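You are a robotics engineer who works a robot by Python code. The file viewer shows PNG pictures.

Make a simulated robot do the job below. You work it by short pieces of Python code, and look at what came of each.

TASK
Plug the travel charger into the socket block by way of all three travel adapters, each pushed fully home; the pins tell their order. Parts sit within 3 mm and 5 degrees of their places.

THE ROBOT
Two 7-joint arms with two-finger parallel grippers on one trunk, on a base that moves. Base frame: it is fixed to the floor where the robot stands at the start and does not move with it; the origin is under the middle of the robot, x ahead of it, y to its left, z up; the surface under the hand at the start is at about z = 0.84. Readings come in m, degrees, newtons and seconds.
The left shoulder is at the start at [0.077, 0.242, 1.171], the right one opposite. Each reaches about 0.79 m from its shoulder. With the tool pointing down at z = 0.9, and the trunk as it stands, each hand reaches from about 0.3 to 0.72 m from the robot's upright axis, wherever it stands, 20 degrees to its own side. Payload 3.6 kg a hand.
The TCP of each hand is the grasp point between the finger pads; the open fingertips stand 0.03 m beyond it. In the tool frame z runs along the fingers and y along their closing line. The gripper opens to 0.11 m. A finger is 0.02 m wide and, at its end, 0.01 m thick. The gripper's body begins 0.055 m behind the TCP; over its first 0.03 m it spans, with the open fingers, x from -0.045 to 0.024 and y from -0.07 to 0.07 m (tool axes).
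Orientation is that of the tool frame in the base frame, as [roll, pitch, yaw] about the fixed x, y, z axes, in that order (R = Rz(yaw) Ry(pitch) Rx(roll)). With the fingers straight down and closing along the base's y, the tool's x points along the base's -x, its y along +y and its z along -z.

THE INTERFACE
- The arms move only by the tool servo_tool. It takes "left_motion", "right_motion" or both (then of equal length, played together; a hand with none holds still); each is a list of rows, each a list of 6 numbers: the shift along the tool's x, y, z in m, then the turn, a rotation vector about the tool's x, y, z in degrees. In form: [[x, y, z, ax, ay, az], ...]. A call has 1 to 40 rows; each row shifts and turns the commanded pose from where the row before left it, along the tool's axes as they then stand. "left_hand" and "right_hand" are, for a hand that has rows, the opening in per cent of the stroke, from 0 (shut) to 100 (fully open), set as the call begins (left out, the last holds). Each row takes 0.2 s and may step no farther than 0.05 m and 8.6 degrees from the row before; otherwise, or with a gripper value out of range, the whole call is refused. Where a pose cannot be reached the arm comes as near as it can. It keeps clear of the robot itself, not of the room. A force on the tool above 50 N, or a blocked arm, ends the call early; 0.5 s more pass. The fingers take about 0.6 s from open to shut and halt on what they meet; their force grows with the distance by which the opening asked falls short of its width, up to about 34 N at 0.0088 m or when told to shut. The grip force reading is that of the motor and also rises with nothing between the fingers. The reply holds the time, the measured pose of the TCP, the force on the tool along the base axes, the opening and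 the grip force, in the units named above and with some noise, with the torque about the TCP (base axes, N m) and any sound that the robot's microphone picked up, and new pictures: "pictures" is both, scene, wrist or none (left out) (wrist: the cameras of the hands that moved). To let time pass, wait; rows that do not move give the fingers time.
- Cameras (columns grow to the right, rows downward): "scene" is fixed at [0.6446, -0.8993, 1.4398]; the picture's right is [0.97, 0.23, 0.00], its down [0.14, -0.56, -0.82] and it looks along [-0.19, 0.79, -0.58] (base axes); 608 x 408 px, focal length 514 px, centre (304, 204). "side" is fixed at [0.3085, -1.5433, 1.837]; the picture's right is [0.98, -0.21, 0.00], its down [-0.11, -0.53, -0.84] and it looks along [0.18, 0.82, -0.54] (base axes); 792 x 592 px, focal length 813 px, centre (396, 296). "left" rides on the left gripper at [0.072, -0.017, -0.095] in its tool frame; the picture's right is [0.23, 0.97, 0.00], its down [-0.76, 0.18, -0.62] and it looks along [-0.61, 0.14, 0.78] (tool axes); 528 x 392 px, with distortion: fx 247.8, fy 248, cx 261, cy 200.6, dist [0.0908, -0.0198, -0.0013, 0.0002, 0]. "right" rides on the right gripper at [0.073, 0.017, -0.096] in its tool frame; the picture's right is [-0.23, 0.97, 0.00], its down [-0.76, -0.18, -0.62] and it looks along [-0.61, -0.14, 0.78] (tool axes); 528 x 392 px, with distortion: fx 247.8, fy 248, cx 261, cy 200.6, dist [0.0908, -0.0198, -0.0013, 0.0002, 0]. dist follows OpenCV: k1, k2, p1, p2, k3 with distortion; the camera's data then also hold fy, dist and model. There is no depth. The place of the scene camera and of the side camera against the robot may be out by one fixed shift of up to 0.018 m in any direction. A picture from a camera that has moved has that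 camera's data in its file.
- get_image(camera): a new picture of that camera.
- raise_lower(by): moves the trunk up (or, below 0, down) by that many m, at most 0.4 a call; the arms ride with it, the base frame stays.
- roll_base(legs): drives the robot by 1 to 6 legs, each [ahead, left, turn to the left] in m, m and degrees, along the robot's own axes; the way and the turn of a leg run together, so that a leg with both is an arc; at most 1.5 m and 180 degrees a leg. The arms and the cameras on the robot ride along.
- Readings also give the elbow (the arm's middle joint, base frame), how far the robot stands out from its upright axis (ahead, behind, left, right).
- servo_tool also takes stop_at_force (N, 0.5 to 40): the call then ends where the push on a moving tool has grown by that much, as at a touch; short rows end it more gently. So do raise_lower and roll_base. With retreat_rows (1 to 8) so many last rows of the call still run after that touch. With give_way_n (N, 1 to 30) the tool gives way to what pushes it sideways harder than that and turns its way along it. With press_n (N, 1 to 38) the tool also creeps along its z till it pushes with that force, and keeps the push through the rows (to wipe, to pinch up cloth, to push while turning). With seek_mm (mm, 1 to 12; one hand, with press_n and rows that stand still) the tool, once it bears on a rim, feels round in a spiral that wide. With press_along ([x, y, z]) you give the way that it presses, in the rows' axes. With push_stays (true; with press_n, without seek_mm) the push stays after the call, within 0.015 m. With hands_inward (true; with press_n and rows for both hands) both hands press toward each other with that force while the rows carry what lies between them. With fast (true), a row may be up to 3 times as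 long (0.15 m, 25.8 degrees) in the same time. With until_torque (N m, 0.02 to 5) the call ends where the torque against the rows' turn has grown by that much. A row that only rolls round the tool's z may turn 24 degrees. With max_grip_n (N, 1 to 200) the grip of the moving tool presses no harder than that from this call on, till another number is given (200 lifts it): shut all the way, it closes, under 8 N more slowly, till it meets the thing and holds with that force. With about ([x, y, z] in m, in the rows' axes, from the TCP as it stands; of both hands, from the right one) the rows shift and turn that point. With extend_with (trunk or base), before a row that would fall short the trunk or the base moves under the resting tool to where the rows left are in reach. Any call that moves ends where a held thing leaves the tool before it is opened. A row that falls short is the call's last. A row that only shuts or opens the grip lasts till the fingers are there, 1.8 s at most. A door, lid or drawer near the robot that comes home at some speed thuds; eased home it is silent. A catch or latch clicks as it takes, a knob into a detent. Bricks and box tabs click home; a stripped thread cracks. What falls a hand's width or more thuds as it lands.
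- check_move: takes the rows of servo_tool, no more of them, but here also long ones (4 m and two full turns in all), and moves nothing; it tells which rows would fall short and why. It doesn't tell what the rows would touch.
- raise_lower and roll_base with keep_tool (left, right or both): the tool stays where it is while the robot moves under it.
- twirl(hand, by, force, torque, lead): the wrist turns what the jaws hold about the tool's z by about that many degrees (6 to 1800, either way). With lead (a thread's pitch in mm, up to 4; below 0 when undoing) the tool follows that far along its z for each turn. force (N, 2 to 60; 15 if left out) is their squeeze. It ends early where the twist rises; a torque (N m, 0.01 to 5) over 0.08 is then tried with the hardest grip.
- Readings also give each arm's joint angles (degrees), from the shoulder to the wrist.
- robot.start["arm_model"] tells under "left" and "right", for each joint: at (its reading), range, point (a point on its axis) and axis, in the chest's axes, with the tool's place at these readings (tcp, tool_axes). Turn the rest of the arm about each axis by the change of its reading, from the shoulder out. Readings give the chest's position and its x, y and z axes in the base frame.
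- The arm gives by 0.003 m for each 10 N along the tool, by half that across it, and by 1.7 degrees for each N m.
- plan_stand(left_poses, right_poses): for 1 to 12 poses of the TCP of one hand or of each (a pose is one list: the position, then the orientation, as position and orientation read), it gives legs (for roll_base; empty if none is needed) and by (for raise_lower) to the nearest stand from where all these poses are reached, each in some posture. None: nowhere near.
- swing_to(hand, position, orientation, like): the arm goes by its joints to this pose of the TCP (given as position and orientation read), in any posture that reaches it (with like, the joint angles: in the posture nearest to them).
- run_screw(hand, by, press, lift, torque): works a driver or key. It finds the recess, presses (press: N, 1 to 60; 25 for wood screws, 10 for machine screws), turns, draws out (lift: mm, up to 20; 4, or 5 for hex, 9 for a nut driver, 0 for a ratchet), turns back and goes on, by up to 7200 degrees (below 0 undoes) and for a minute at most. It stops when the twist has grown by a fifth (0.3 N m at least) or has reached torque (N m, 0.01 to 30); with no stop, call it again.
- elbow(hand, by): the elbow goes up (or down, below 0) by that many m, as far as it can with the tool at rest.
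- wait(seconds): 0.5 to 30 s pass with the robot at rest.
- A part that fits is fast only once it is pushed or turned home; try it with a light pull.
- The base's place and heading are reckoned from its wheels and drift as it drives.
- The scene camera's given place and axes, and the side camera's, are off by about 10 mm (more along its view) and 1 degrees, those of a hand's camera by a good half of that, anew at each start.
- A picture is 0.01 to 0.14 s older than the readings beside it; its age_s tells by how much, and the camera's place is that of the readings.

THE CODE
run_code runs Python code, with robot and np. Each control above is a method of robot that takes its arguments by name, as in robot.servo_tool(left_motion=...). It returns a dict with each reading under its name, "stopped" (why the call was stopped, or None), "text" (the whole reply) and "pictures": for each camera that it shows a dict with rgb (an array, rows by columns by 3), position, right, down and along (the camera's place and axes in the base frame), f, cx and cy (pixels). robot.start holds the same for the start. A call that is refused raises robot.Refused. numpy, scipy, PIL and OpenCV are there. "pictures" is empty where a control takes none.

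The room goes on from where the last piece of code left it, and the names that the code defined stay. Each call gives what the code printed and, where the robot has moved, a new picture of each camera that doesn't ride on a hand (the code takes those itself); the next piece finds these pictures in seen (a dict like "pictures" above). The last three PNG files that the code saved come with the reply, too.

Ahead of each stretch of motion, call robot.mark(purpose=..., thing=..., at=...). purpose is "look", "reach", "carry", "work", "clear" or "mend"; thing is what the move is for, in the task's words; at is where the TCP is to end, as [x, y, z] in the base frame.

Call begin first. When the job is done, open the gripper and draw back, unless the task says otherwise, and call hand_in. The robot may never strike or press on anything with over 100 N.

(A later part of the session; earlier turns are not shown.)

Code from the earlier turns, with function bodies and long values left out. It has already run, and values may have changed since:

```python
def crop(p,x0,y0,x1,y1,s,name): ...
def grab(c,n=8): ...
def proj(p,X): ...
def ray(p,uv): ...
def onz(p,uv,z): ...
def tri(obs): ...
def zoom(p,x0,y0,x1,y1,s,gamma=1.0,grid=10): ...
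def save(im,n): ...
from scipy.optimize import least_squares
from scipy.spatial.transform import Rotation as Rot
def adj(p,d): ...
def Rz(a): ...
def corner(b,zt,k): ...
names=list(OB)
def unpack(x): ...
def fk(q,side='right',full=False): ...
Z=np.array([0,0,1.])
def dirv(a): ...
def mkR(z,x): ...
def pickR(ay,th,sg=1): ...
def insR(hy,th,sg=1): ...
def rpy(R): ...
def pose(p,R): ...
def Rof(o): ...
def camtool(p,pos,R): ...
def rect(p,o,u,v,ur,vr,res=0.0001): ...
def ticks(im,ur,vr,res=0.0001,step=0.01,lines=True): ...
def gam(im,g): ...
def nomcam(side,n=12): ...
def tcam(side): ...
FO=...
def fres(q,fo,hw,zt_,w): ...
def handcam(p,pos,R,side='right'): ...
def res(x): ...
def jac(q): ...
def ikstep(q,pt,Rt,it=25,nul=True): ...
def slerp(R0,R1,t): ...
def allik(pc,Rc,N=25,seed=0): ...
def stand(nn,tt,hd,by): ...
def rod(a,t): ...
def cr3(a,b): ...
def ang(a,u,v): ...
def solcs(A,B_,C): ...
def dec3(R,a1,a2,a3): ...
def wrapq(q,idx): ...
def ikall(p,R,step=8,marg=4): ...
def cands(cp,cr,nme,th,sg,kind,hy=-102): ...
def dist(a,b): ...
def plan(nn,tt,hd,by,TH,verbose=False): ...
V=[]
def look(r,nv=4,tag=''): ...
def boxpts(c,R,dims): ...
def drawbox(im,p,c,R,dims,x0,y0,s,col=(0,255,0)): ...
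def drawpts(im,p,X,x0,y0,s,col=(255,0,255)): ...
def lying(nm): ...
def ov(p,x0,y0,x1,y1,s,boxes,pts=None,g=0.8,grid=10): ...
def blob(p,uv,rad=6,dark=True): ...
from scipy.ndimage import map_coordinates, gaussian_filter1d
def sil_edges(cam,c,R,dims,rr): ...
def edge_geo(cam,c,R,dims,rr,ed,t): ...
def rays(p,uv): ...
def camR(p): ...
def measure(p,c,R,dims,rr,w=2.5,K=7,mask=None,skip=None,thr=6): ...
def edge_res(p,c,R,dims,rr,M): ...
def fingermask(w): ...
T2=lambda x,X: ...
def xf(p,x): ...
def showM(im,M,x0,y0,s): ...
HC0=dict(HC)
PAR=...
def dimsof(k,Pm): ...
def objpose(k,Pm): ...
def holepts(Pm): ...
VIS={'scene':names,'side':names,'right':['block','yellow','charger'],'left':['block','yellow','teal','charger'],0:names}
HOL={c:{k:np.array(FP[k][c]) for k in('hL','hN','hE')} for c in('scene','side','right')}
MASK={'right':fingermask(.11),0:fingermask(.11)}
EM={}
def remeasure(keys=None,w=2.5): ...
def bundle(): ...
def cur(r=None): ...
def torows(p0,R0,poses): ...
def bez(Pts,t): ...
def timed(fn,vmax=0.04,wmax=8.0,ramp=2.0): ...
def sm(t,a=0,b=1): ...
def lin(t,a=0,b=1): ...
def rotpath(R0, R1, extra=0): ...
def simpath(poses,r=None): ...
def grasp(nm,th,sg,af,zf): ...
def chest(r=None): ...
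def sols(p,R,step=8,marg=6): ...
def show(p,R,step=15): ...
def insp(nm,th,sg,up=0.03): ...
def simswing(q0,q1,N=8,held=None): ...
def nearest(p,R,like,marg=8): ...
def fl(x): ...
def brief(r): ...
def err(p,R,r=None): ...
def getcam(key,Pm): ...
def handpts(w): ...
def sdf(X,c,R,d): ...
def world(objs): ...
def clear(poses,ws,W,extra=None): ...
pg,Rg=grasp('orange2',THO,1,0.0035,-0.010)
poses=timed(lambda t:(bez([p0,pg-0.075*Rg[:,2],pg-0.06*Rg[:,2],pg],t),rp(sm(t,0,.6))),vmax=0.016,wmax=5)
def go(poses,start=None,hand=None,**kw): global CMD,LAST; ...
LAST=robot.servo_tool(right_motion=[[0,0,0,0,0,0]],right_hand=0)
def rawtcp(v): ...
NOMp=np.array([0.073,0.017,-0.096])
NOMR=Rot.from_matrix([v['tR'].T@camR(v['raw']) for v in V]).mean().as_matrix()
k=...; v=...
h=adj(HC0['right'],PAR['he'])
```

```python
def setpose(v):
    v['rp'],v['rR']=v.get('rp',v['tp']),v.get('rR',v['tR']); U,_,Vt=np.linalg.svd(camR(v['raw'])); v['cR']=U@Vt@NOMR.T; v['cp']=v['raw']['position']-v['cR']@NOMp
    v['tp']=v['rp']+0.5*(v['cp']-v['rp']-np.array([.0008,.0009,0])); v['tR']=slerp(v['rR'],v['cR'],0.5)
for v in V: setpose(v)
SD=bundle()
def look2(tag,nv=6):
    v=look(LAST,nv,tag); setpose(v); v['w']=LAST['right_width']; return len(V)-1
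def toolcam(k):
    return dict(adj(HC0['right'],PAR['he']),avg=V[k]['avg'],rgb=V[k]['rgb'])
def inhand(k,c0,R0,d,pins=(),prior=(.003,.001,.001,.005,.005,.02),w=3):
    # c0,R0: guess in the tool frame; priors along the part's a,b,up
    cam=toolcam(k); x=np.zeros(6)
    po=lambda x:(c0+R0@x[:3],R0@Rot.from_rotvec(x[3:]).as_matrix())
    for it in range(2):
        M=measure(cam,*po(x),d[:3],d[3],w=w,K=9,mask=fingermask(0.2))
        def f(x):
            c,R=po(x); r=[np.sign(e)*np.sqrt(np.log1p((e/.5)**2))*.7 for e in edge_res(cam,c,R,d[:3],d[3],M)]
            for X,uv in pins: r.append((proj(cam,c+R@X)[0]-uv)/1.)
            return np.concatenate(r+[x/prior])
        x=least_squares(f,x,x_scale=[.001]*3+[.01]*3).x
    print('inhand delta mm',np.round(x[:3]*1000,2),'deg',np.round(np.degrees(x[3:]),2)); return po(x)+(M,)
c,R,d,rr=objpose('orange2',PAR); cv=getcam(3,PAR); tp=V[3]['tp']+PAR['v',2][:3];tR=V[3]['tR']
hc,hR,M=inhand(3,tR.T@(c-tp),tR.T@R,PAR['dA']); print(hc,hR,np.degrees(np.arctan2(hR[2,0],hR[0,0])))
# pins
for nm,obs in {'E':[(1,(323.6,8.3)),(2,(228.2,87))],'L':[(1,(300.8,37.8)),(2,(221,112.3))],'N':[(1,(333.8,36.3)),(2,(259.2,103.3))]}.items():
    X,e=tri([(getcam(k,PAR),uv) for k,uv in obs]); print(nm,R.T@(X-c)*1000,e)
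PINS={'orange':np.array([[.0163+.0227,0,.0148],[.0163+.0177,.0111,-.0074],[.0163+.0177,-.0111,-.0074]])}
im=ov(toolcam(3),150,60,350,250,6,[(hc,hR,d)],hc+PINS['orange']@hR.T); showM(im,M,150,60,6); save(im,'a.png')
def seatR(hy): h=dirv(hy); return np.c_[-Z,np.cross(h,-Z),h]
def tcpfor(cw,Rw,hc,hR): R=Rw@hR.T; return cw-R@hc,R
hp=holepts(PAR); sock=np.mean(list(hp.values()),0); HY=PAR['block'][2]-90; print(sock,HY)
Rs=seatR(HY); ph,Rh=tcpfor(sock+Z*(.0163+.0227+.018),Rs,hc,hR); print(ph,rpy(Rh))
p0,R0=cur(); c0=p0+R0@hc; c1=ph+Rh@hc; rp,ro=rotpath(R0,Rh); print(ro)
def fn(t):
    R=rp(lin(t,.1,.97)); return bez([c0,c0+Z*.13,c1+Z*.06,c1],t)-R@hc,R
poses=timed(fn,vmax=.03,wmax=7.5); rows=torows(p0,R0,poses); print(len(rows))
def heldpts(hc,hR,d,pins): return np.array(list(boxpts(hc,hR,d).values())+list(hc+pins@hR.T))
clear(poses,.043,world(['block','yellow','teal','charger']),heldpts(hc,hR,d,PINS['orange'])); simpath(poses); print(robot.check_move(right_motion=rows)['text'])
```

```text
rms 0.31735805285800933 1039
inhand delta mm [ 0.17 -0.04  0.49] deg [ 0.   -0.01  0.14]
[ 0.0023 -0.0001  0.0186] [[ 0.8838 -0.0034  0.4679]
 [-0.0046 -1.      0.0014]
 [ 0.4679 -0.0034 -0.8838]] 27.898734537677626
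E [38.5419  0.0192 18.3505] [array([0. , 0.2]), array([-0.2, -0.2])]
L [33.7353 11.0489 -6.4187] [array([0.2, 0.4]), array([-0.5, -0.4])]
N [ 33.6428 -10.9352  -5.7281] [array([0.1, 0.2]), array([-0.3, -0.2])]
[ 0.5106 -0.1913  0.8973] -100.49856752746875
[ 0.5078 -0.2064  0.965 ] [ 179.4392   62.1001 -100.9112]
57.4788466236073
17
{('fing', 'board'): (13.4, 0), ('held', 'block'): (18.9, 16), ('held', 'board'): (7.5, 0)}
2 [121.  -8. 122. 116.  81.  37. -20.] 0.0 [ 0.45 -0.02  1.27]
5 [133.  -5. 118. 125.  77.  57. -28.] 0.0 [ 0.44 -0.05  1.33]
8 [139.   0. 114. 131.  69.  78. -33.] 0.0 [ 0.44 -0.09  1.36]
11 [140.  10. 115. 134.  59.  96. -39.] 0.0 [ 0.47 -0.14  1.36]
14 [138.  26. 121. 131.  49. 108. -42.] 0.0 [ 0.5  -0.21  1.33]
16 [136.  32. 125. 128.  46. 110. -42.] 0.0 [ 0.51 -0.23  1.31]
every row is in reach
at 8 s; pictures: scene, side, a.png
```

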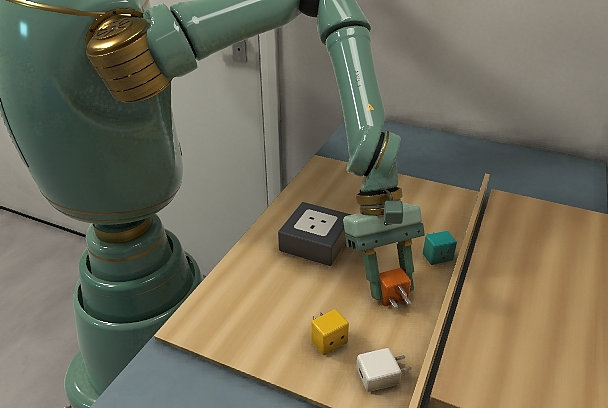

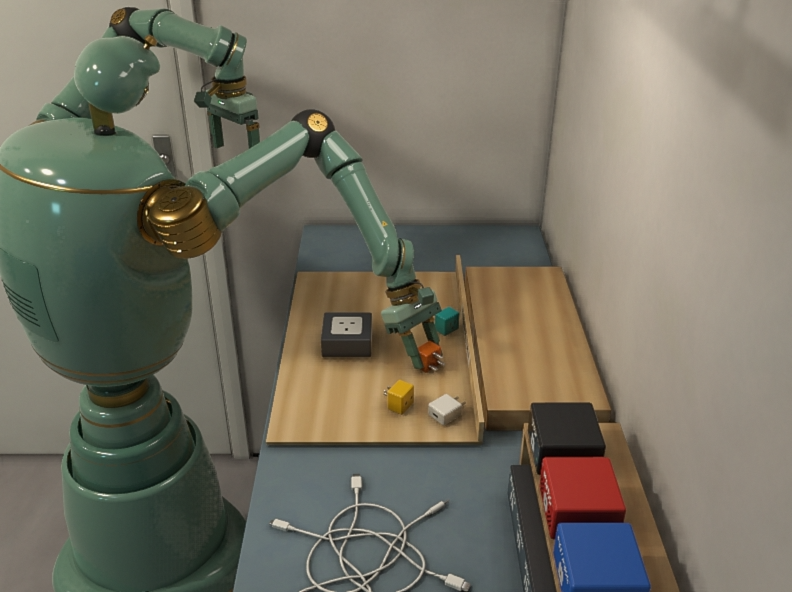

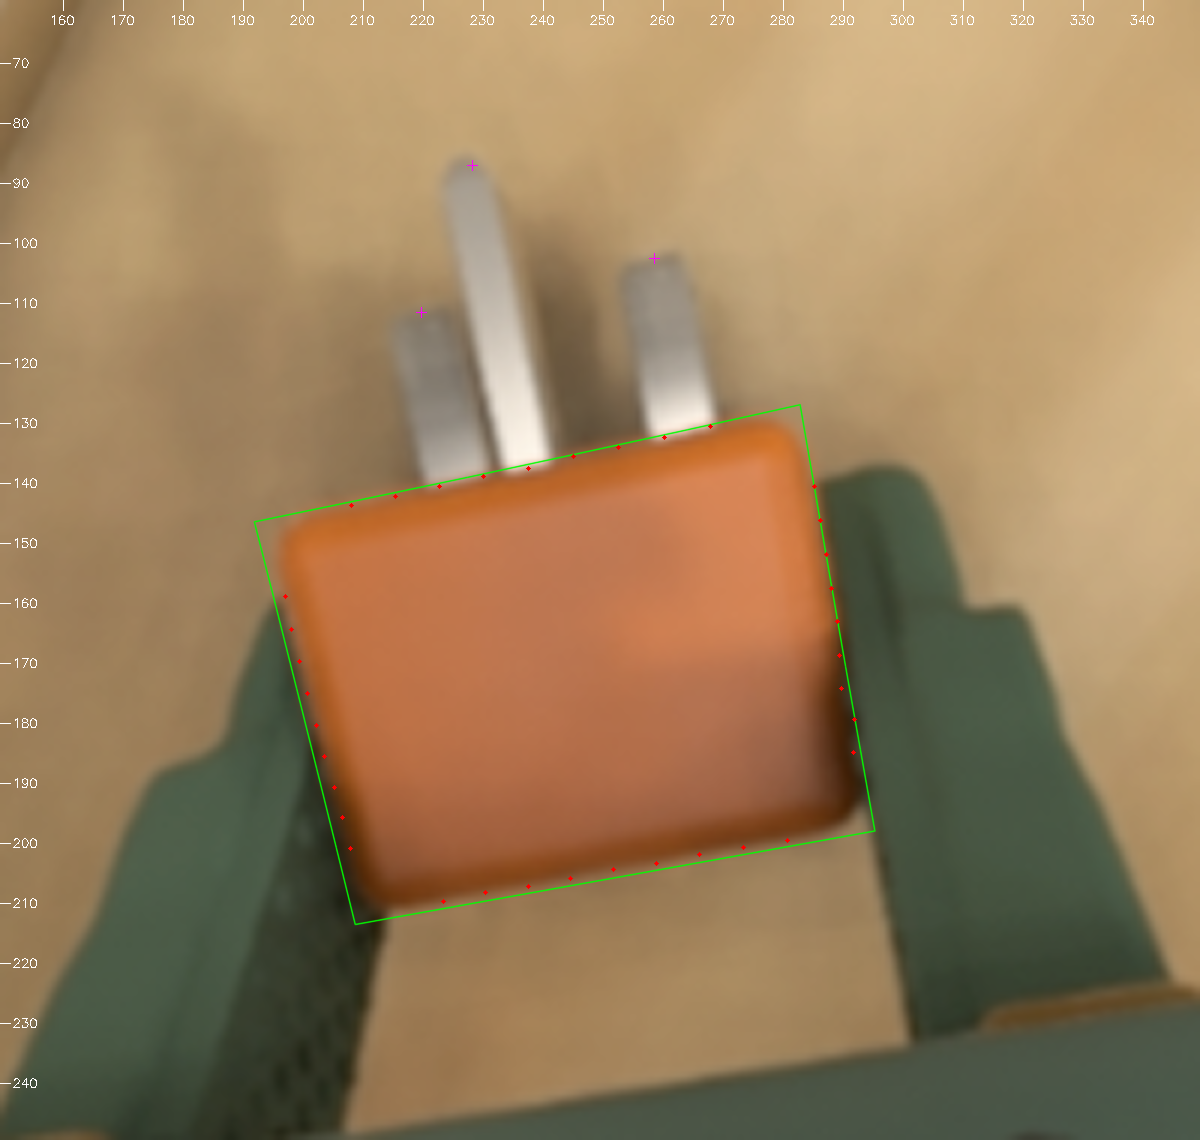

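```python
pseat,_=tcpfor(sock+Z*.0163,Rs,hc,hR)
robot.mark(purpose='carry',thing='orange travel adapter to the socket block',at=fl(pseat))
go(poses)
k=look2('hover orange'); cv=getcam(k,PAR)
cw=V[k]['tp']+V[k]['tR']@hc;Rw=V[k]['tR']@hR
save(ov(cv,0,0,528,300,3,[objpose('block',PAR)[:3],(cw,Rw,d)],list(hp.values())+list(cw+PINS['orange']@Rw.T),grid=50),'a.png')
save(ov(cv,140,0,330,150,8,[],list(hp.values())+list(cw+PINS['orange']@Rw.T)),'b.png')
```

```text
t 12.1 stop None pos [0.5081, -0.207, 0.9653] ori [179.5, 62.2, -101.0] F [0.2, 0.5, -0.7] T [0.0, -0.01, 0.02] w 0.0433 g 34.1
q [152.0, 40.8, 123.9, 127.8, 48.3, 88.1, -29.1] elb [0.4786, -0.3033, 1.3356] chest [0.0676, -0.0311, 1.1725] [0.0191, -0.0672, 36.7]
>> right joints allow a turn about the tool's z of: [250.0, -150.0]
pose err mm [ 0.3 -0.6  0.3] deg [ 0.09 -0.05 -0.14]
at 12 s; pictures: scene, side, a.png, b.png
```

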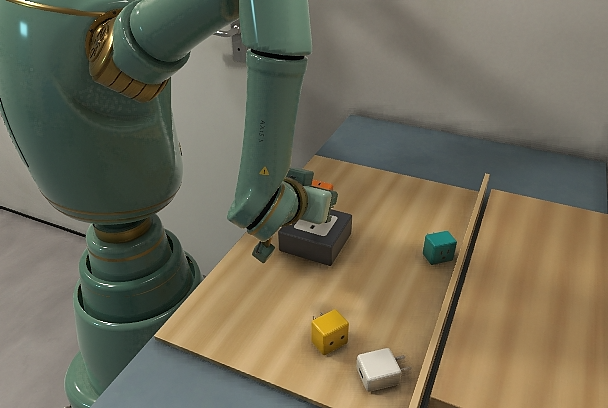

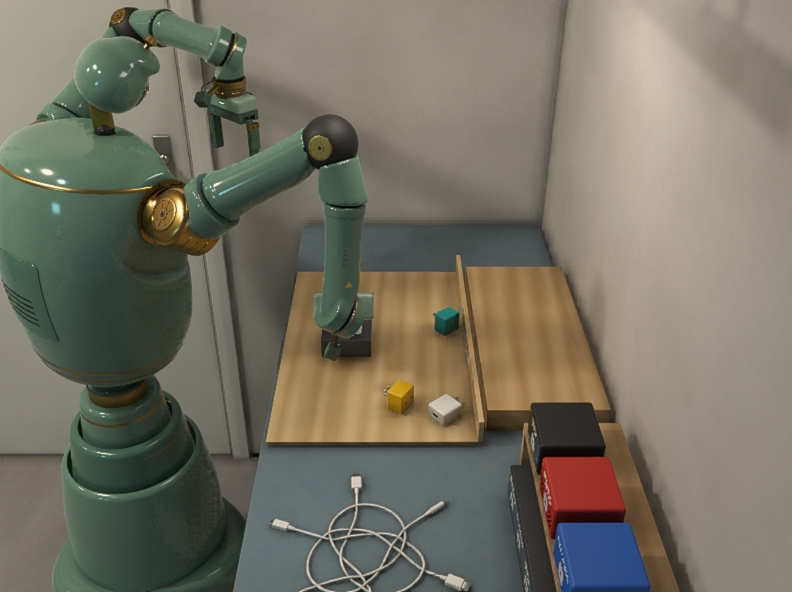

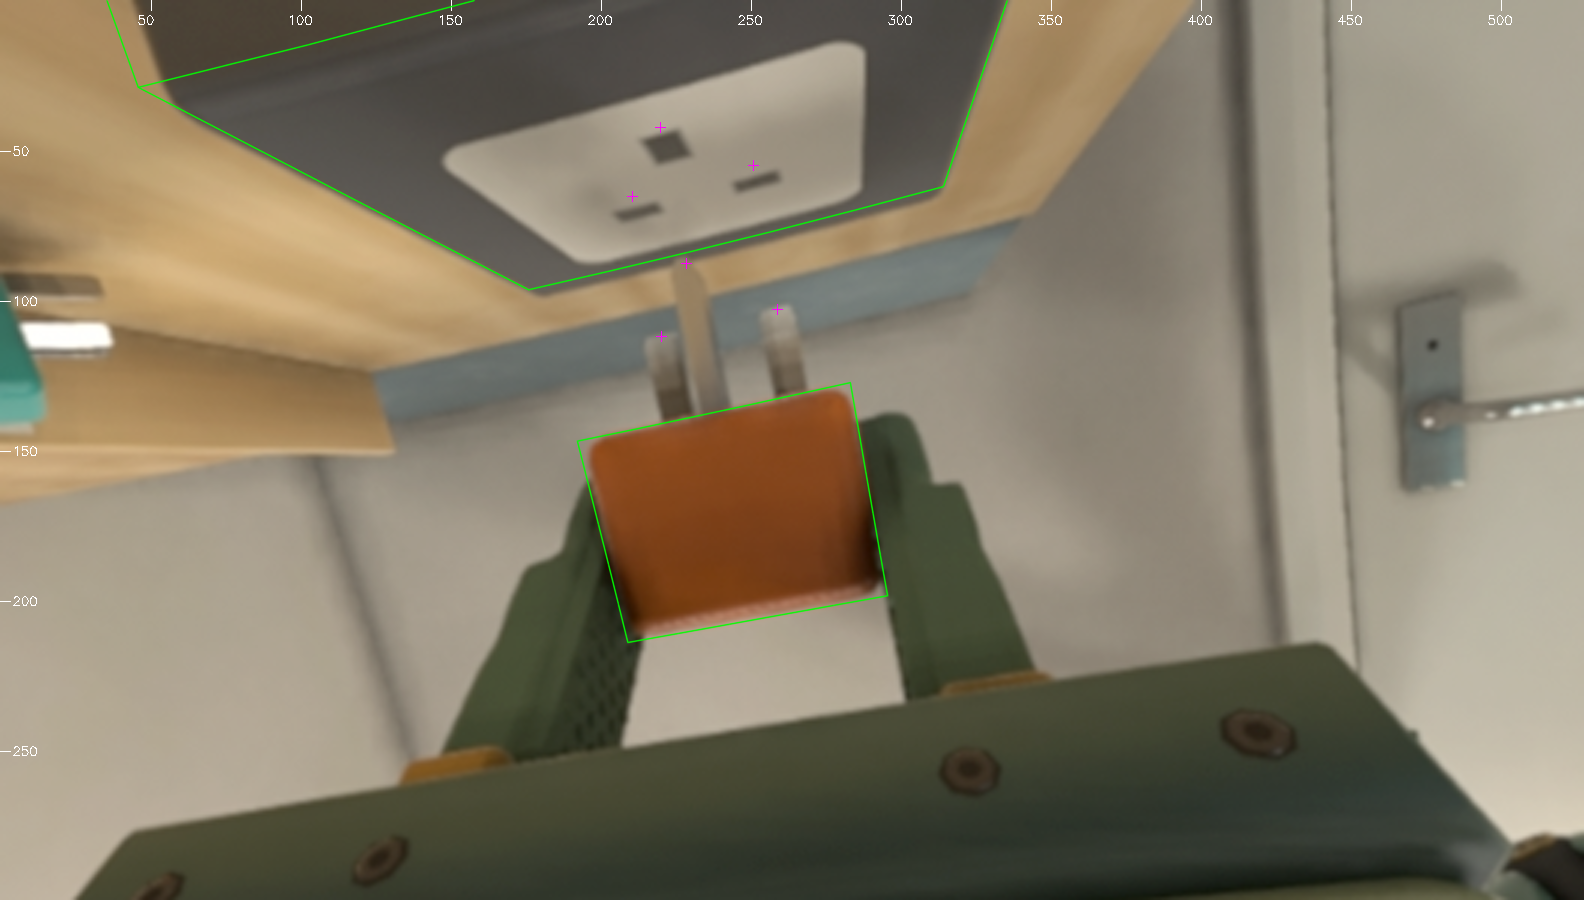

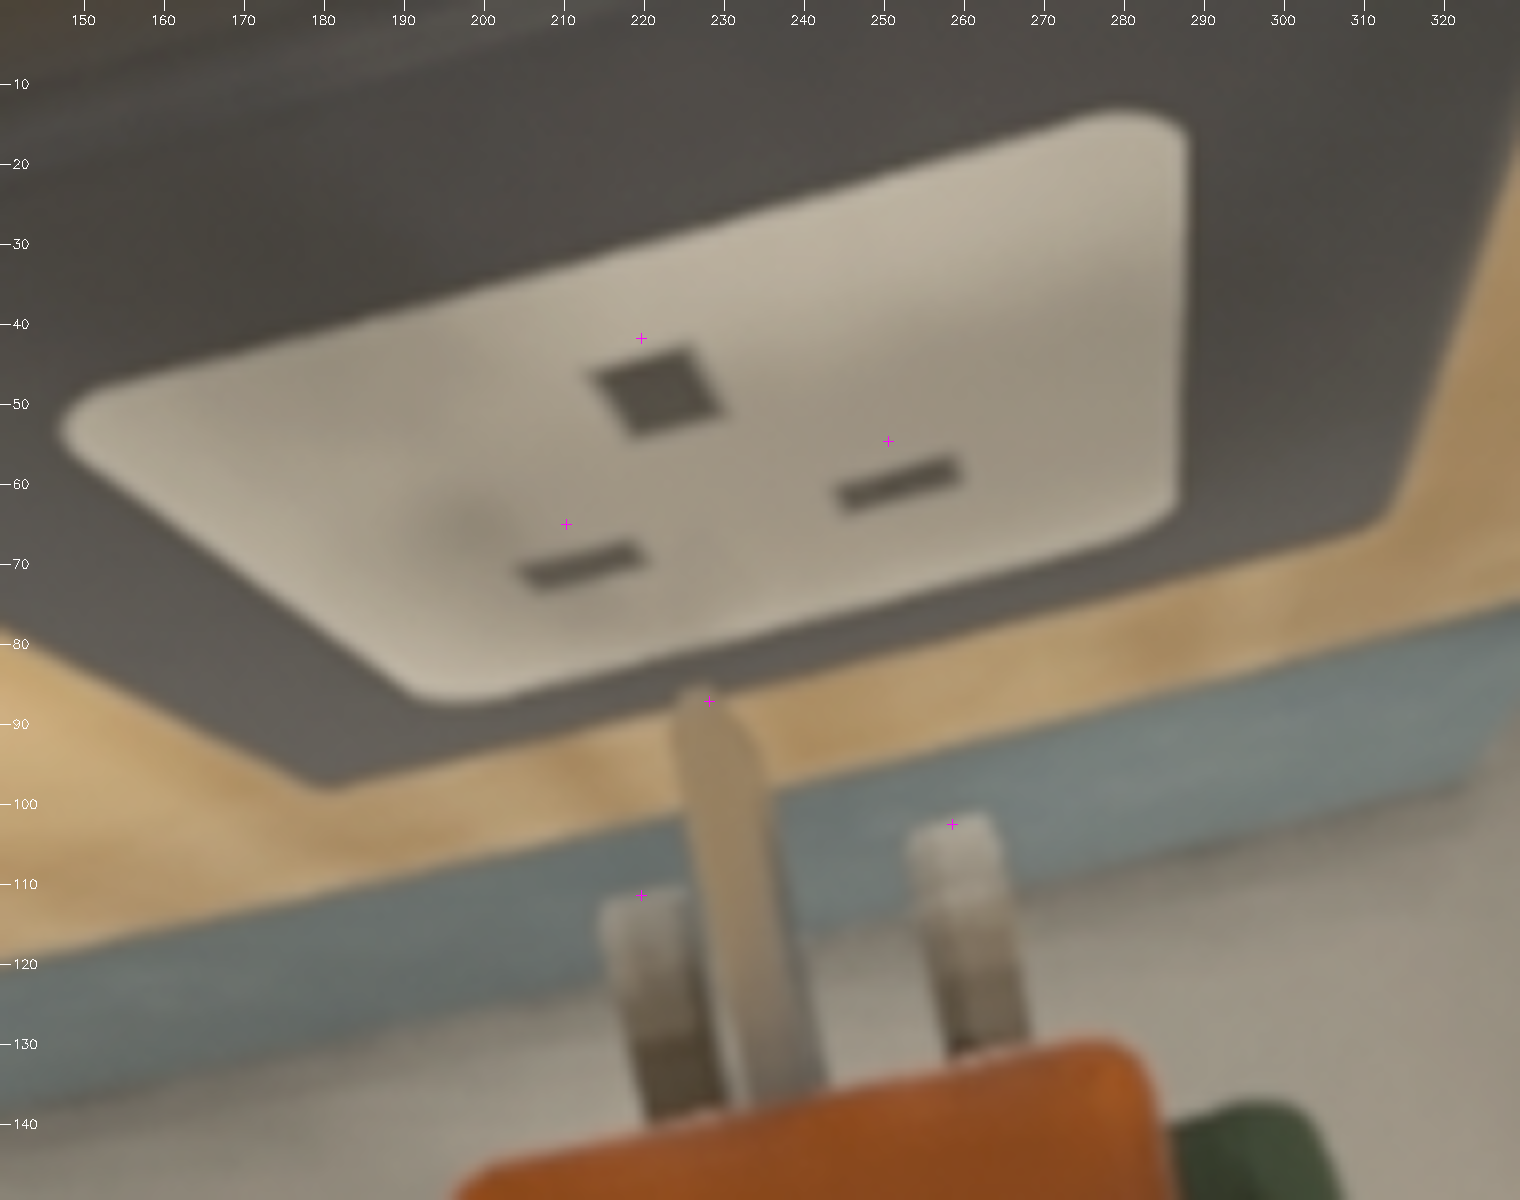

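```python
PAR['dP']=np.array([.06,.06])
_objpose=objpose
def objpose(k,Pm):
    if k=='plate':
        c,R,d,_=_objpose('block',Pm); return c+Z*(d[2]/2+Pm['holes'][4]-.0001),R,np.r_[Pm['dP'],.0002],0.00005
    return _objpose(k,Pm)
def bundle(vs=(.0007,.002)):
    for key in VIS:
        if not isinstance(key,str): PAR.setdefault(('v',key),np.zeros(6))
    ks=list(PAR); ix=np.cumsum([0]+[len(PAR[k]) for k in ks])
    un=lambda x:{k:x[ix[i]:ix[i+1]] for i,k in enumerate(ks)}
    def f(x):
        Pm=un(x);r=[];Cm={key:getcam(key,Pm) for key in VIS};O={k:objpose(k,Pm) for k in names+['plate']};hp=holepts(Pm)
        for (key,k),M in EM.items():
            for e,mm in zip(edge_res(Cm[key],*O[k],M),M):
                bottom=(mm[0][3]==2 and mm[0][4]==-1 and k!='plate'); e=e/0.5
                r.append(np.sign(e)*np.sqrt(np.log1p(e*e))*(0.4 if bottom else 0.8))
        for key in HOL:
            for k,uv in HOL[key].items(): r.append((proj(Cm[key],hp[k])[0]-uv)/0.25)
        r.append(fres(adj(HC0['right'],Pm['he']),FO['right'],*Pm['fing'],0.1102)); r.append((Pm['fing']-[.01,.03])/[.0005,.001]); r.append(Pm['he']/([.005]*3+[.01]*3))
        for c in('scene','side'): r.append(Pm[c]/0.015)
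        for c in('left','right'): r.append(Pm[c]/([.002]*3+[.006]*3))
        for key in VIS:
            if not isinstance(key,str): r.append(Pm['v',key]/([vs[0]]*3+[vs[1]]*3))
        r.append([(Pm[k][3]-.002)/.001 for k in('dA','dB','dC')]); r.append((Pm['holes'][2:]-[.0111,.0222,0.0003])/[.0002,.0003,.001])
        return np.concatenate(r)
    x=np.concatenate([PAR[k] for k in ks]); sc=np.concatenate([[.001,.001,1] if k in names else [.001]*len(PAR[k]) for k in ks])
    s=least_squares(f,x,x_scale=sc,max_nfev=15); PAR.update(un(s.x)); SD=un(np.sqrt(np.diag(np.linalg.pinv(s.jac.T@s.jac))))
    print('rms',np.sqrt(np.mean(s.fun**2)),len(s.fun)); return SD
HOL[4]={'hE':blob(V[4],(221.5,48.5),12),'hL':blob(V[4],(252,60),11),'hN':blob(V[4],(212.3,70.2),11)}; print(HOL[4])
VIS[4]=[]; MASK[4]=fingermask(.043); MASK[4][82:,220:240]=True
for key in('scene','side','right',0): VIS[key]=list(VIS[key])+['plate']
remeasure(['scene','side','right',0],w=3); SD=bundle()
VIS[4]=['block','plate']; remeasure(w=3); SD=bundle(); remeasure(w=2.5); SD=bundle()
for k in PAR: print('  ',k,PAR[k],SD[k])
cv=getcam(4,PAR); hp=holepts(PAR)
im=ov(cv,20,0,360,150,5,[objpose(o,PAR)[:3] for o in VIS[4]],list(hp.values()))
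for o in VIS[4]: showM(im,EM[4,o],20,0,5)
save(im,'a.png')
```

```text
{'hE': array([221.9465,  48.6769]), 'hL': array([252.0135,  60.0306]), 'hN': array([212.1563,  70.371 ])}
rms 0.3184173650378805 1158
rms 0.3161030716582298 1201
rms 0.3112555500937811 1197
   he [-0.0003 -0.0002 -0.0017 -0.0012  0.0039 -0.0007] [0.0002 0.0002 0.0006 0.0013 0.0019 0.0017]
   fing [0.0096 0.0291] [0.0001 0.0006]
   scene [-0.0039  0.005   0.0027 -0.0035 -0.0014 -0.0013] [0.0025 0.002  0.0026 0.0029 0.0031 0.0022]
   side [-0.0008  0.007  -0.0007 -0.0005  0.0009 -0.0008] [0.0049 0.004  0.0046 0.0027 0.0033 0.0024]
   left [-0.0003 -0.0012 -0.     -0.0016 -0.0001  0.001 ] [0.0015 0.0015 0.0016 0.0031 0.0031 0.0024]
   right [-0.0002  0.0002  0.0005  0.002   0.0005  0.0005] [0.0014 0.0015 0.0013 0.0029 0.0035 0.0027]
   zt [0.8537] [0.0009]
   dA [0.0323 0.0425 0.0428 0.003 ] [0.0003 0.0003 0.0005 0.0005]
   dC [0.0462 0.0421 0.026  0.0023] [0.0005 0.0009 0.0007 0.0009]
   dB [0.0982 0.0976 0.0452 0.0027] [0.0005 0.0006 0.0007 0.0007]
   holes [-0.0001  0.0073  0.0111  0.0221  0.0006] [0.0001 0.0002 0.0001 0.0002 0.0003]
   block [  0.5106  -0.191  -10.4987] [0.0004 0.0005 0.1838]
   yellow [  0.5792  -0.4012 136.8204] [0.0005 0.0006 0.8507]
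   orange [  0.6762  -0.2453 -43.9177] [0.0005 0.0005 1.0713]
   teal [  0.721   -0.1786 120.3566] [0.0006 0.0006 0.5648]
   charger [ 0.6529 -0.4401 29.7388] [0.0006 0.0007 0.7737]
   ('v', 0) [-0.0001  0.0007 -0.0001  0.0006  0.0008 -0.0001] [0.0005 0.0005 0.0006 0.0017 0.0018 0.0015]
   orange2 [  0.6548  -0.291  -56.2346] [0.0005 0.0004 0.3629]
   ('v', 1) [ 0.0002 -0.0008  0.0003 -0.0003 -0.0007 -0.0007] [0.0005 0.0005 0.0005 0.0019 0.0019 0.0016]
   ('v', 2) [ 0.      0.0007  0.     -0.0001 -0.0001  0.0005] [0.0004 0.0005 0.0005 0.002  0.002  0.0019]
   dP [0.0599 0.0601] [0.0003 0.0004]
   ('v', 4) [-0.     -0.0005 -0.0003  0.0001  0.0001 -0.0003] [0.0005 0.0006 0.0006 0.0018 0.0017 0.0019]
at 12 s; pictures: a.png
```

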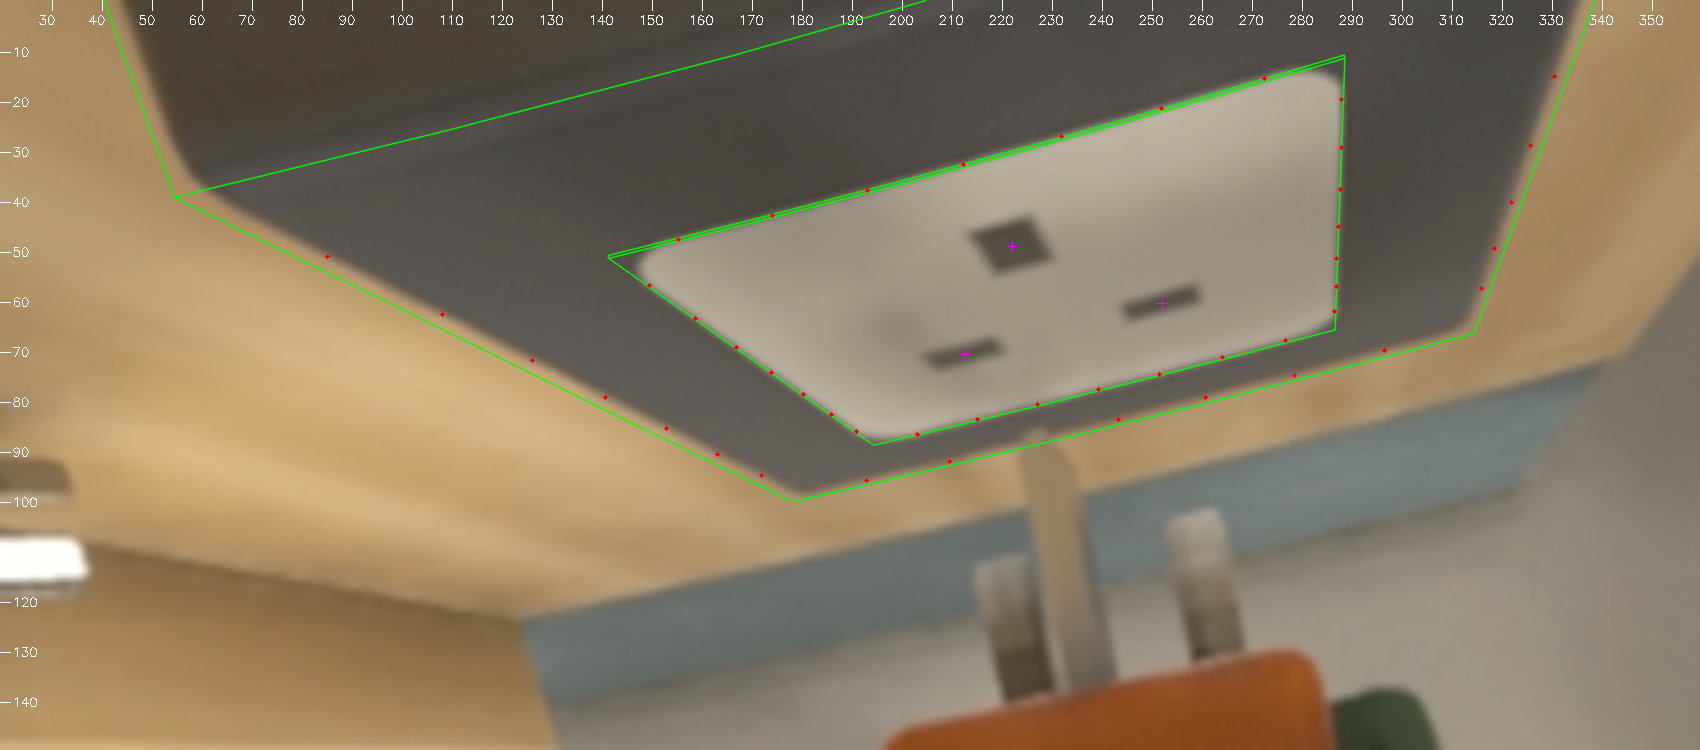

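```python
def vpose(k):
    d=PAR.get(('v',k),np.zeros(6)); return V[k]['tp']+d[:3],Rot.from_rotvec(d[3:]).as_matrix()@V[k]['tR']
c,R,d,rr=objpose('orange2',PAR); tp=V[3]['tp']+PAR['v',2][:3];tR=V[3]['tR']
hc,hR,M=inhand(3,tR.T@(c-tp),tR.T@R,PAR['dA']); print(hc)
hc4,hR4,M=inhand(4,hc,hR,PAR['dA']); print(hc4)
hR=hR@Rot.from_rotvec([0,0,0]).as_matrix()
sock=np.mean(list(hp.values()),0); HY=PAR['block'][2]-90; Rs=seatR(HY); L2=PAR['dA'][0]/2
tp,tR=vpose(4); cw=tp+tR@hc; print('part rel socket (a,b,h) mm',Rs.T@(cw-sock)*1000,'rot',np.degrees(Rot.from_matrix(Rs.T@tR@hR).as_rotvec()))
pseat,Rseat=tcpfor(sock+Z*L2,Rs,hc,hR); OFF=cur()[0]-tp; print(pseat,OFF)
gap=(cw-sock)[2]-L2-.0227; print('gap',gap)
hs=[.0227+.009,.0227+.004,.0227+.001]+list(np.arange(.0227-.002,.008,-.003))
poses=[(pseat+Z*h,Rseat) for h in hs]
go(poses,start=(tp,tR),stop_at_force=6)
print('height above seat mm',(cur()[0]-OFF-pseat)*1000)
k=look2('orange in'); cv=getcam(k,PAR)
save(ov(cv,140,40,330,220,6,[],list(hp.values())),'b.png')
```

```text
inhand delta mm [ 0.16 -0.04  0.31] deg [-0.01 -0.01  0.2 ]
[0.0027 0.0001 0.0167]
inhand delta mm [-0.13  0.01  0.61] deg [-0.01  0.   -0.08]
[0.0029 0.0001 0.0161]
part rel socket (a,b,h) mm [-55.3406   0.4025   3.1023] rot [0.1122 0.1137 0.0054]
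[ 0.5083 -0.2043  0.926 ] [0.     0.0005 0.0002]
gap 0.016500825077521934
t 13.8 stop stopped in row 6 (right hand): the force on the tool changed by as much as was asked; the commanded pose now lies on the row's line, as far along as the tool got pos [0.5085, -0.2031, 0.9491] ori [179.6, 62.1, -100.7] F [-1.3, -0.1, 0.2] T [0.0, -0.01, -0.01] w 0.0433 g 34.2
q [149.4, 43.1, 126.8, 126.6, 50.2, 86.3, -30.0] elb [0.4843, -0.3079, 1.3231] chest [0.0674, -0.031, 1.1724] [0.0191, -0.0672, 36.7]
>> right joints allow a turn about the tool's z of: [250.0, -150.0]
>> stopped in row 6 (right hand): the force on the tool changed by as much as was asked; the commanded pose now lies on the row's line, as far along as the tool got
pose err mm [ 0.2  1.2 14.4] deg [-0.01 -0.08  0.08]
height above seat mm [ 0.1998  0.761  22.9741]
at 14 s; pictures: scene, side, b.png
```

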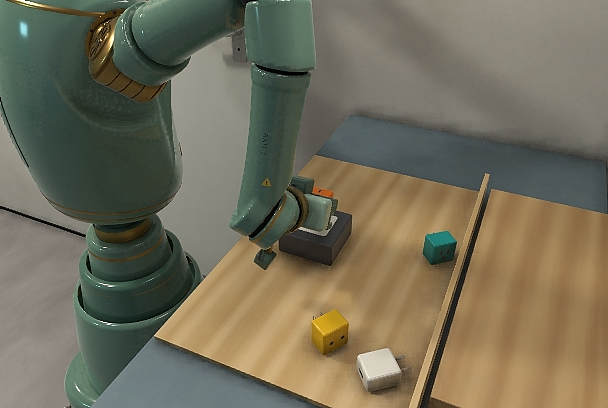

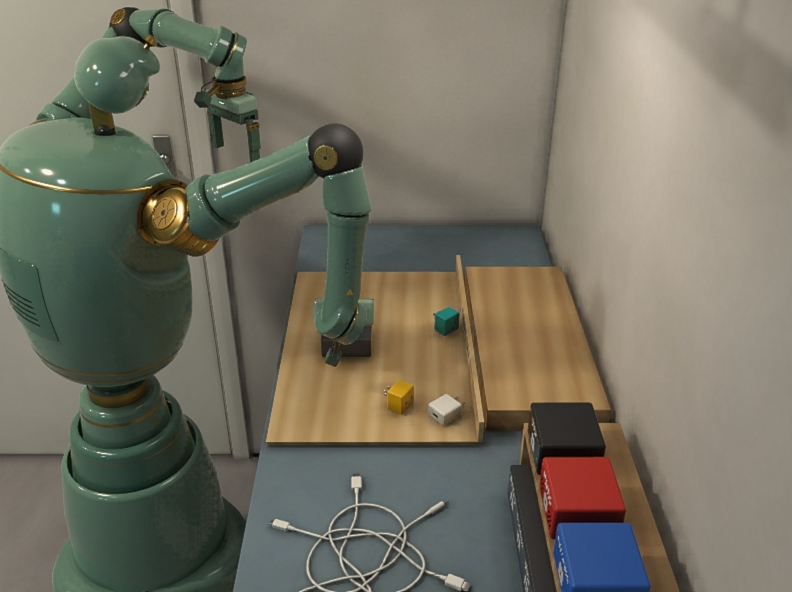

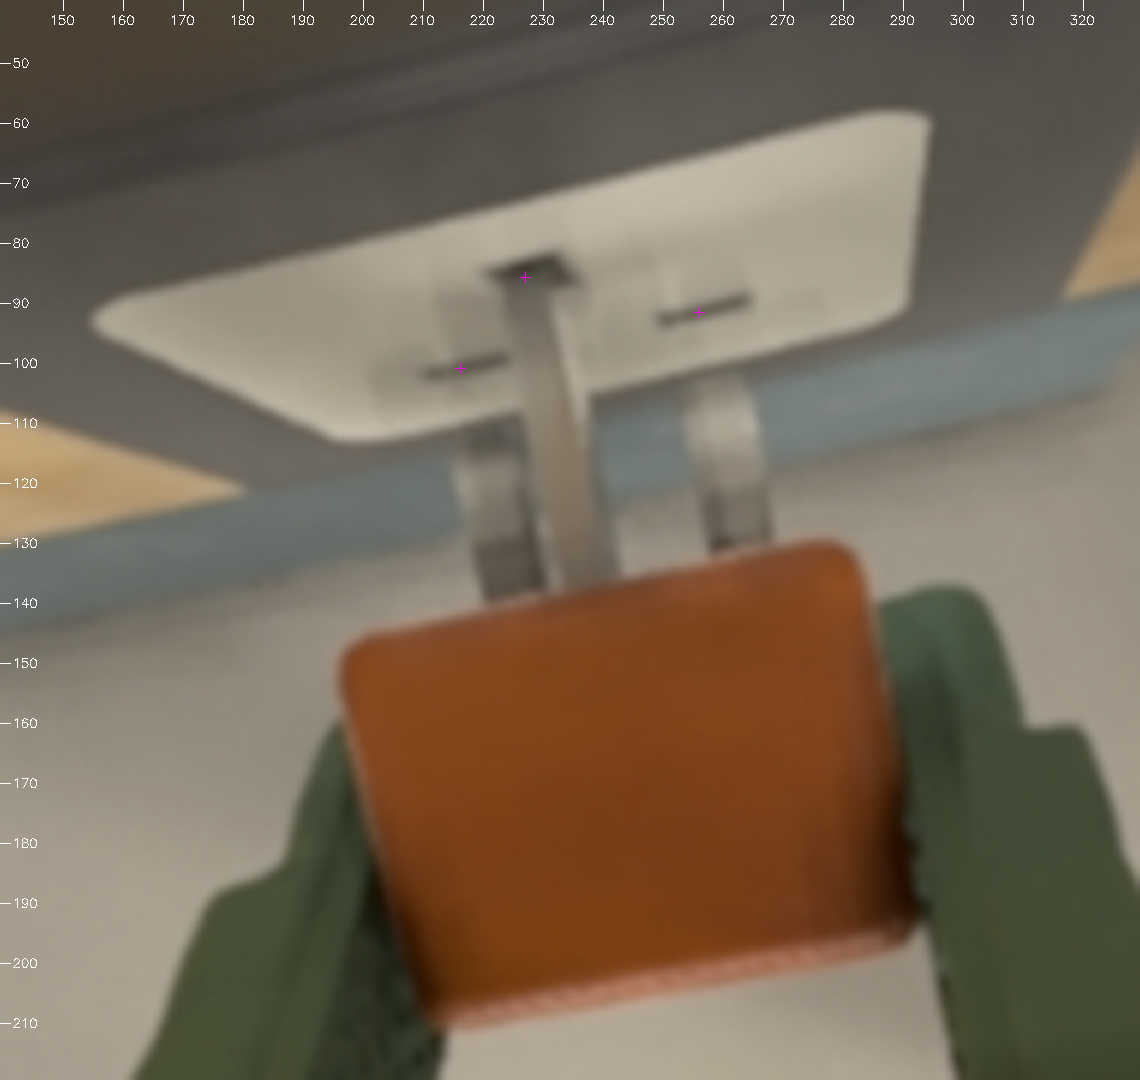

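```python
k=5; VIS[5]=['block','plate']; MASK[5]=fingermask(.043); MASK[5][78:,212:270]=True
remeasure([5],w=2.5)
def fitsock(k,holes=None):
    x=np.zeros(6); cv=getcam(k,PAR); O=objpose('plate',PAR); O2=objpose('block',PAR); hp=holepts(PAR)
    def f(x):
        cm=adj(cv,x); r=[e/.3 for e in edge_res(cm,*O,EM[k,'plate'])]+[e/.6 for e in edge_res(cm,*O2,EM[k,'block'])]
        for kk,uv in (holes or {}).items(): r.append((proj(cm,hp[kk])[0]-uv)/.2)
        return np.concatenate(r+[x/([.005]*3+[.003]*3)])
    s=least_squares(f,x,x_scale=.001); print(k,s.x,np.sqrt(np.mean(s.fun**2))); return adj(cv,s.x)
c4=fitsock(4,HOL[4]); c5=fitsock(5)
# rectify planes through the pins, in the socket's frame
b_=Rs[:,1];h_=Rs[:,2]; ur=(-.025,.025);vr=(-.005,.045)
save(np.hstack([ticks(rect(c5,sock+h_*hh,b_,Z,ur,vr,.0000625),ur,vr,.0000625,.005) for hh in(-.0054,.0188)]),'a.png')
ur=(-.032,.032); save(np.hstack([ticks(rect(cc,sock,b_,-h_,ur,ur,.00008),ur,ur,.00008,.005) for cc in(c4,c5)]),'b.png')
def prof(cam,o,u,us):
    uv=proj(cam,o+us[:,None]*u); return np.stack([map_coordinates(cam['avg'][...,ch],[uv[:,1],uv[:,0]],order=3) for ch in range(3)],1)
us=np.arange(-.018,.018,.00005)
for cc,z0,nm in((c4,.0165,'v4'),(c5,0,'v5')):
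  for zz in(.009,.012,.015,.018):
    pr=np.mean([prof(cc,sock+h_*-.0074+Z*(zz+z0+dz),b_,us) for dz in(-.001,0,.001)],0); g=np.linalg.norm(gaussian_filter1d(pr,4,axis=0,order=1),axis=1)
    pk=[i for i in range(1,len(g)-1) if g[i]>g[i-1] and g[i]>=g[i+1] and g[i]>0.25]; print(nm,zz,np.round(us[pk]*1000,2))
```

```text
4 [-0.0001 -0.0002  0.      0.0005  0.0007 -0.0007] 0.24847556217764638
5 [ 0.0002 -0.0016  0.0005 -0.0005  0.0011  0.0007] 0.2882288308731942
v4 0.009 [-13.35  -8.9   -7.     1.75   3.05   8.55  10.3   12.15  13.85  15.85]
v4 0.012 [-13.1   -8.95  -6.65   1.65   3.15   7.35   9.    10.45  13.7   15.65]
v4 0.015 [-13.2   -8.95  -6.75   1.7    7.6    9.15  10.75  15.65]
v4 0.018 [-13.2   -9.    -6.85   1.75   3.4    7.6    9.2   10.85  15.6 ]
v5 0.009 [-13.95 -12.55  -9.4   -7.5    0.5    1.65   2.8    7.25   8.6   12.95  14.75]
v5 0.012 [-13.95 -11.6   -9.55  -7.55   0.85   2.2    7.9    9.4   12.8   14.75]
v5 0.015 [-13.2   -9.55  -7.3    0.85   2.35   6.7    8.1    9.45  14.5   16.  ]
v5 0.018 [-13.75 -12.45  -9.5   -7.4   -0.75   0.9    6.7    8.25   9.7   14.6 ]
at 14 s; pictures: a.png, b.png
```

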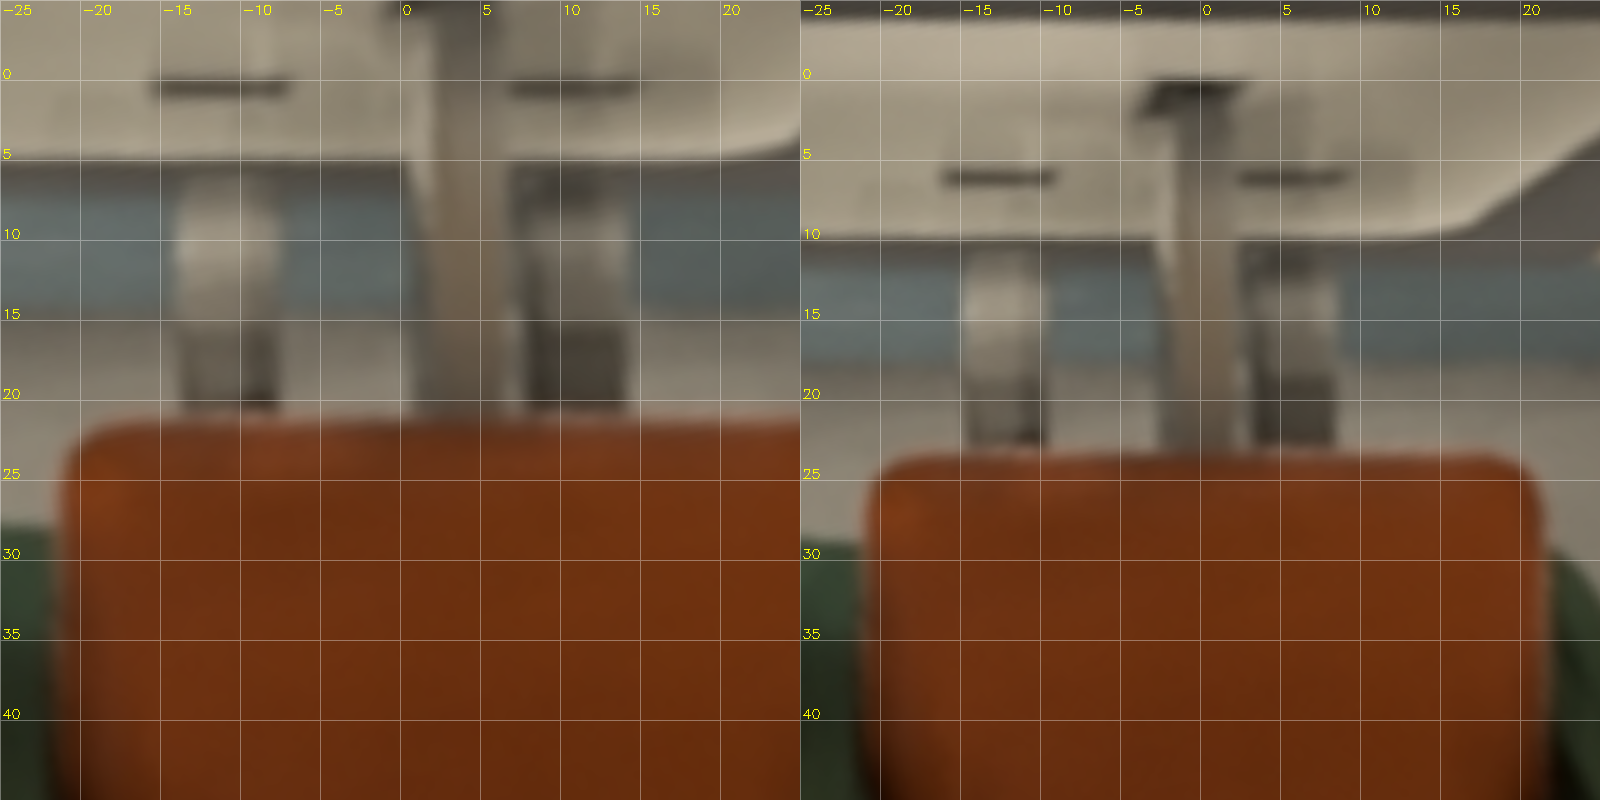

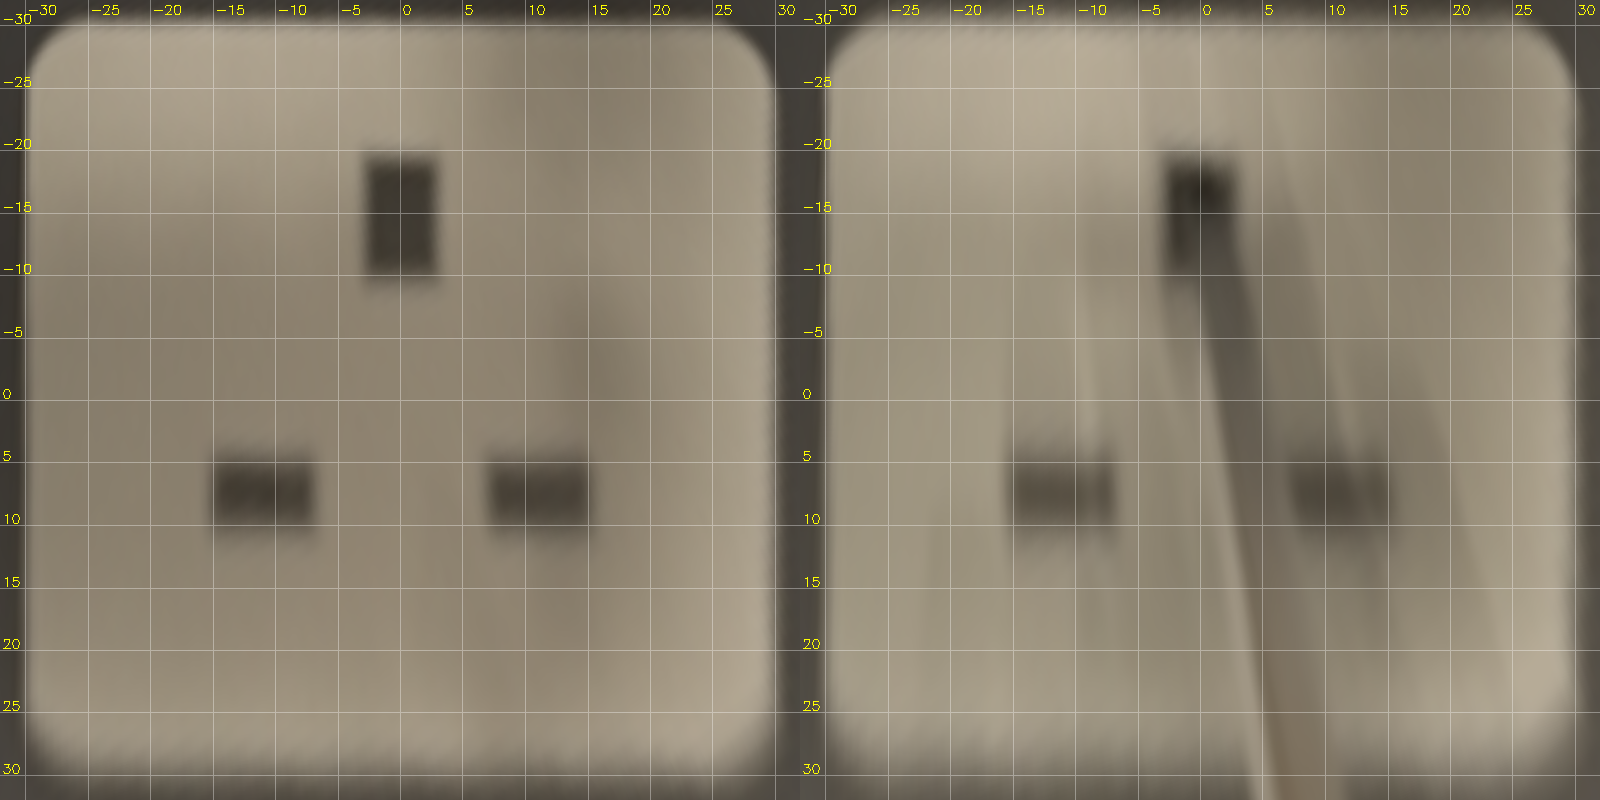

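```python
def rel(steps,**kw):
    global LAST
    p0,R0=cur(); rows=[fl(np.r_[R0.T@np.array(s[:3]),R0.T@np.array(s[3:]) if len(s)>3 else np.zeros(3)]) for s in steps]
    LAST=robot.servo_tool(right_motion=rows,**kw); brief(LAST); print('moved mm',np.round((cur()[0]-p0)*1000,1)); return LAST
robot.mark(purpose='work',thing='push the orange travel adapter into the socket block',at=fl(pseat))
rel([h_*.0025-b_*.0004+Z*.0003,-Z*.001]+[-Z*.003]*4,stop_at_force=10)
print('height above seat mm',(cur()[0]-OFF-pseat)*1000)
k=look2('orange in 2'); cv=getcam(k,PAR)
save(ov(cv,140,60,330,220,6,[],list(hp.values())),'b.png')
```

```text
t 15.3 stop None pos [0.5066, -0.2062, 0.9376] ori [179.6, 62.3, -101.0] F [-0.9, -0.9, 3.1] T [0.02, 0.03, -0.01] w 0.0433 g 33.9
q [147.7, 45.6, 128.3, 125.2, 50.6, 85.5, -30.8] elb [0.488, -0.316, 1.3101] chest [0.0664, -0.0315, 1.1731] [0.0191, -0.0672, 36.7]
>> right joints allow a turn about the tool's z of: [250.0, -150.0]
moved mm [ -1.9  -3.1 -11.5]
height above seat mm [-1.7002 -2.339  11.4741]
at 15 s; pictures: scene, side, b.png
```

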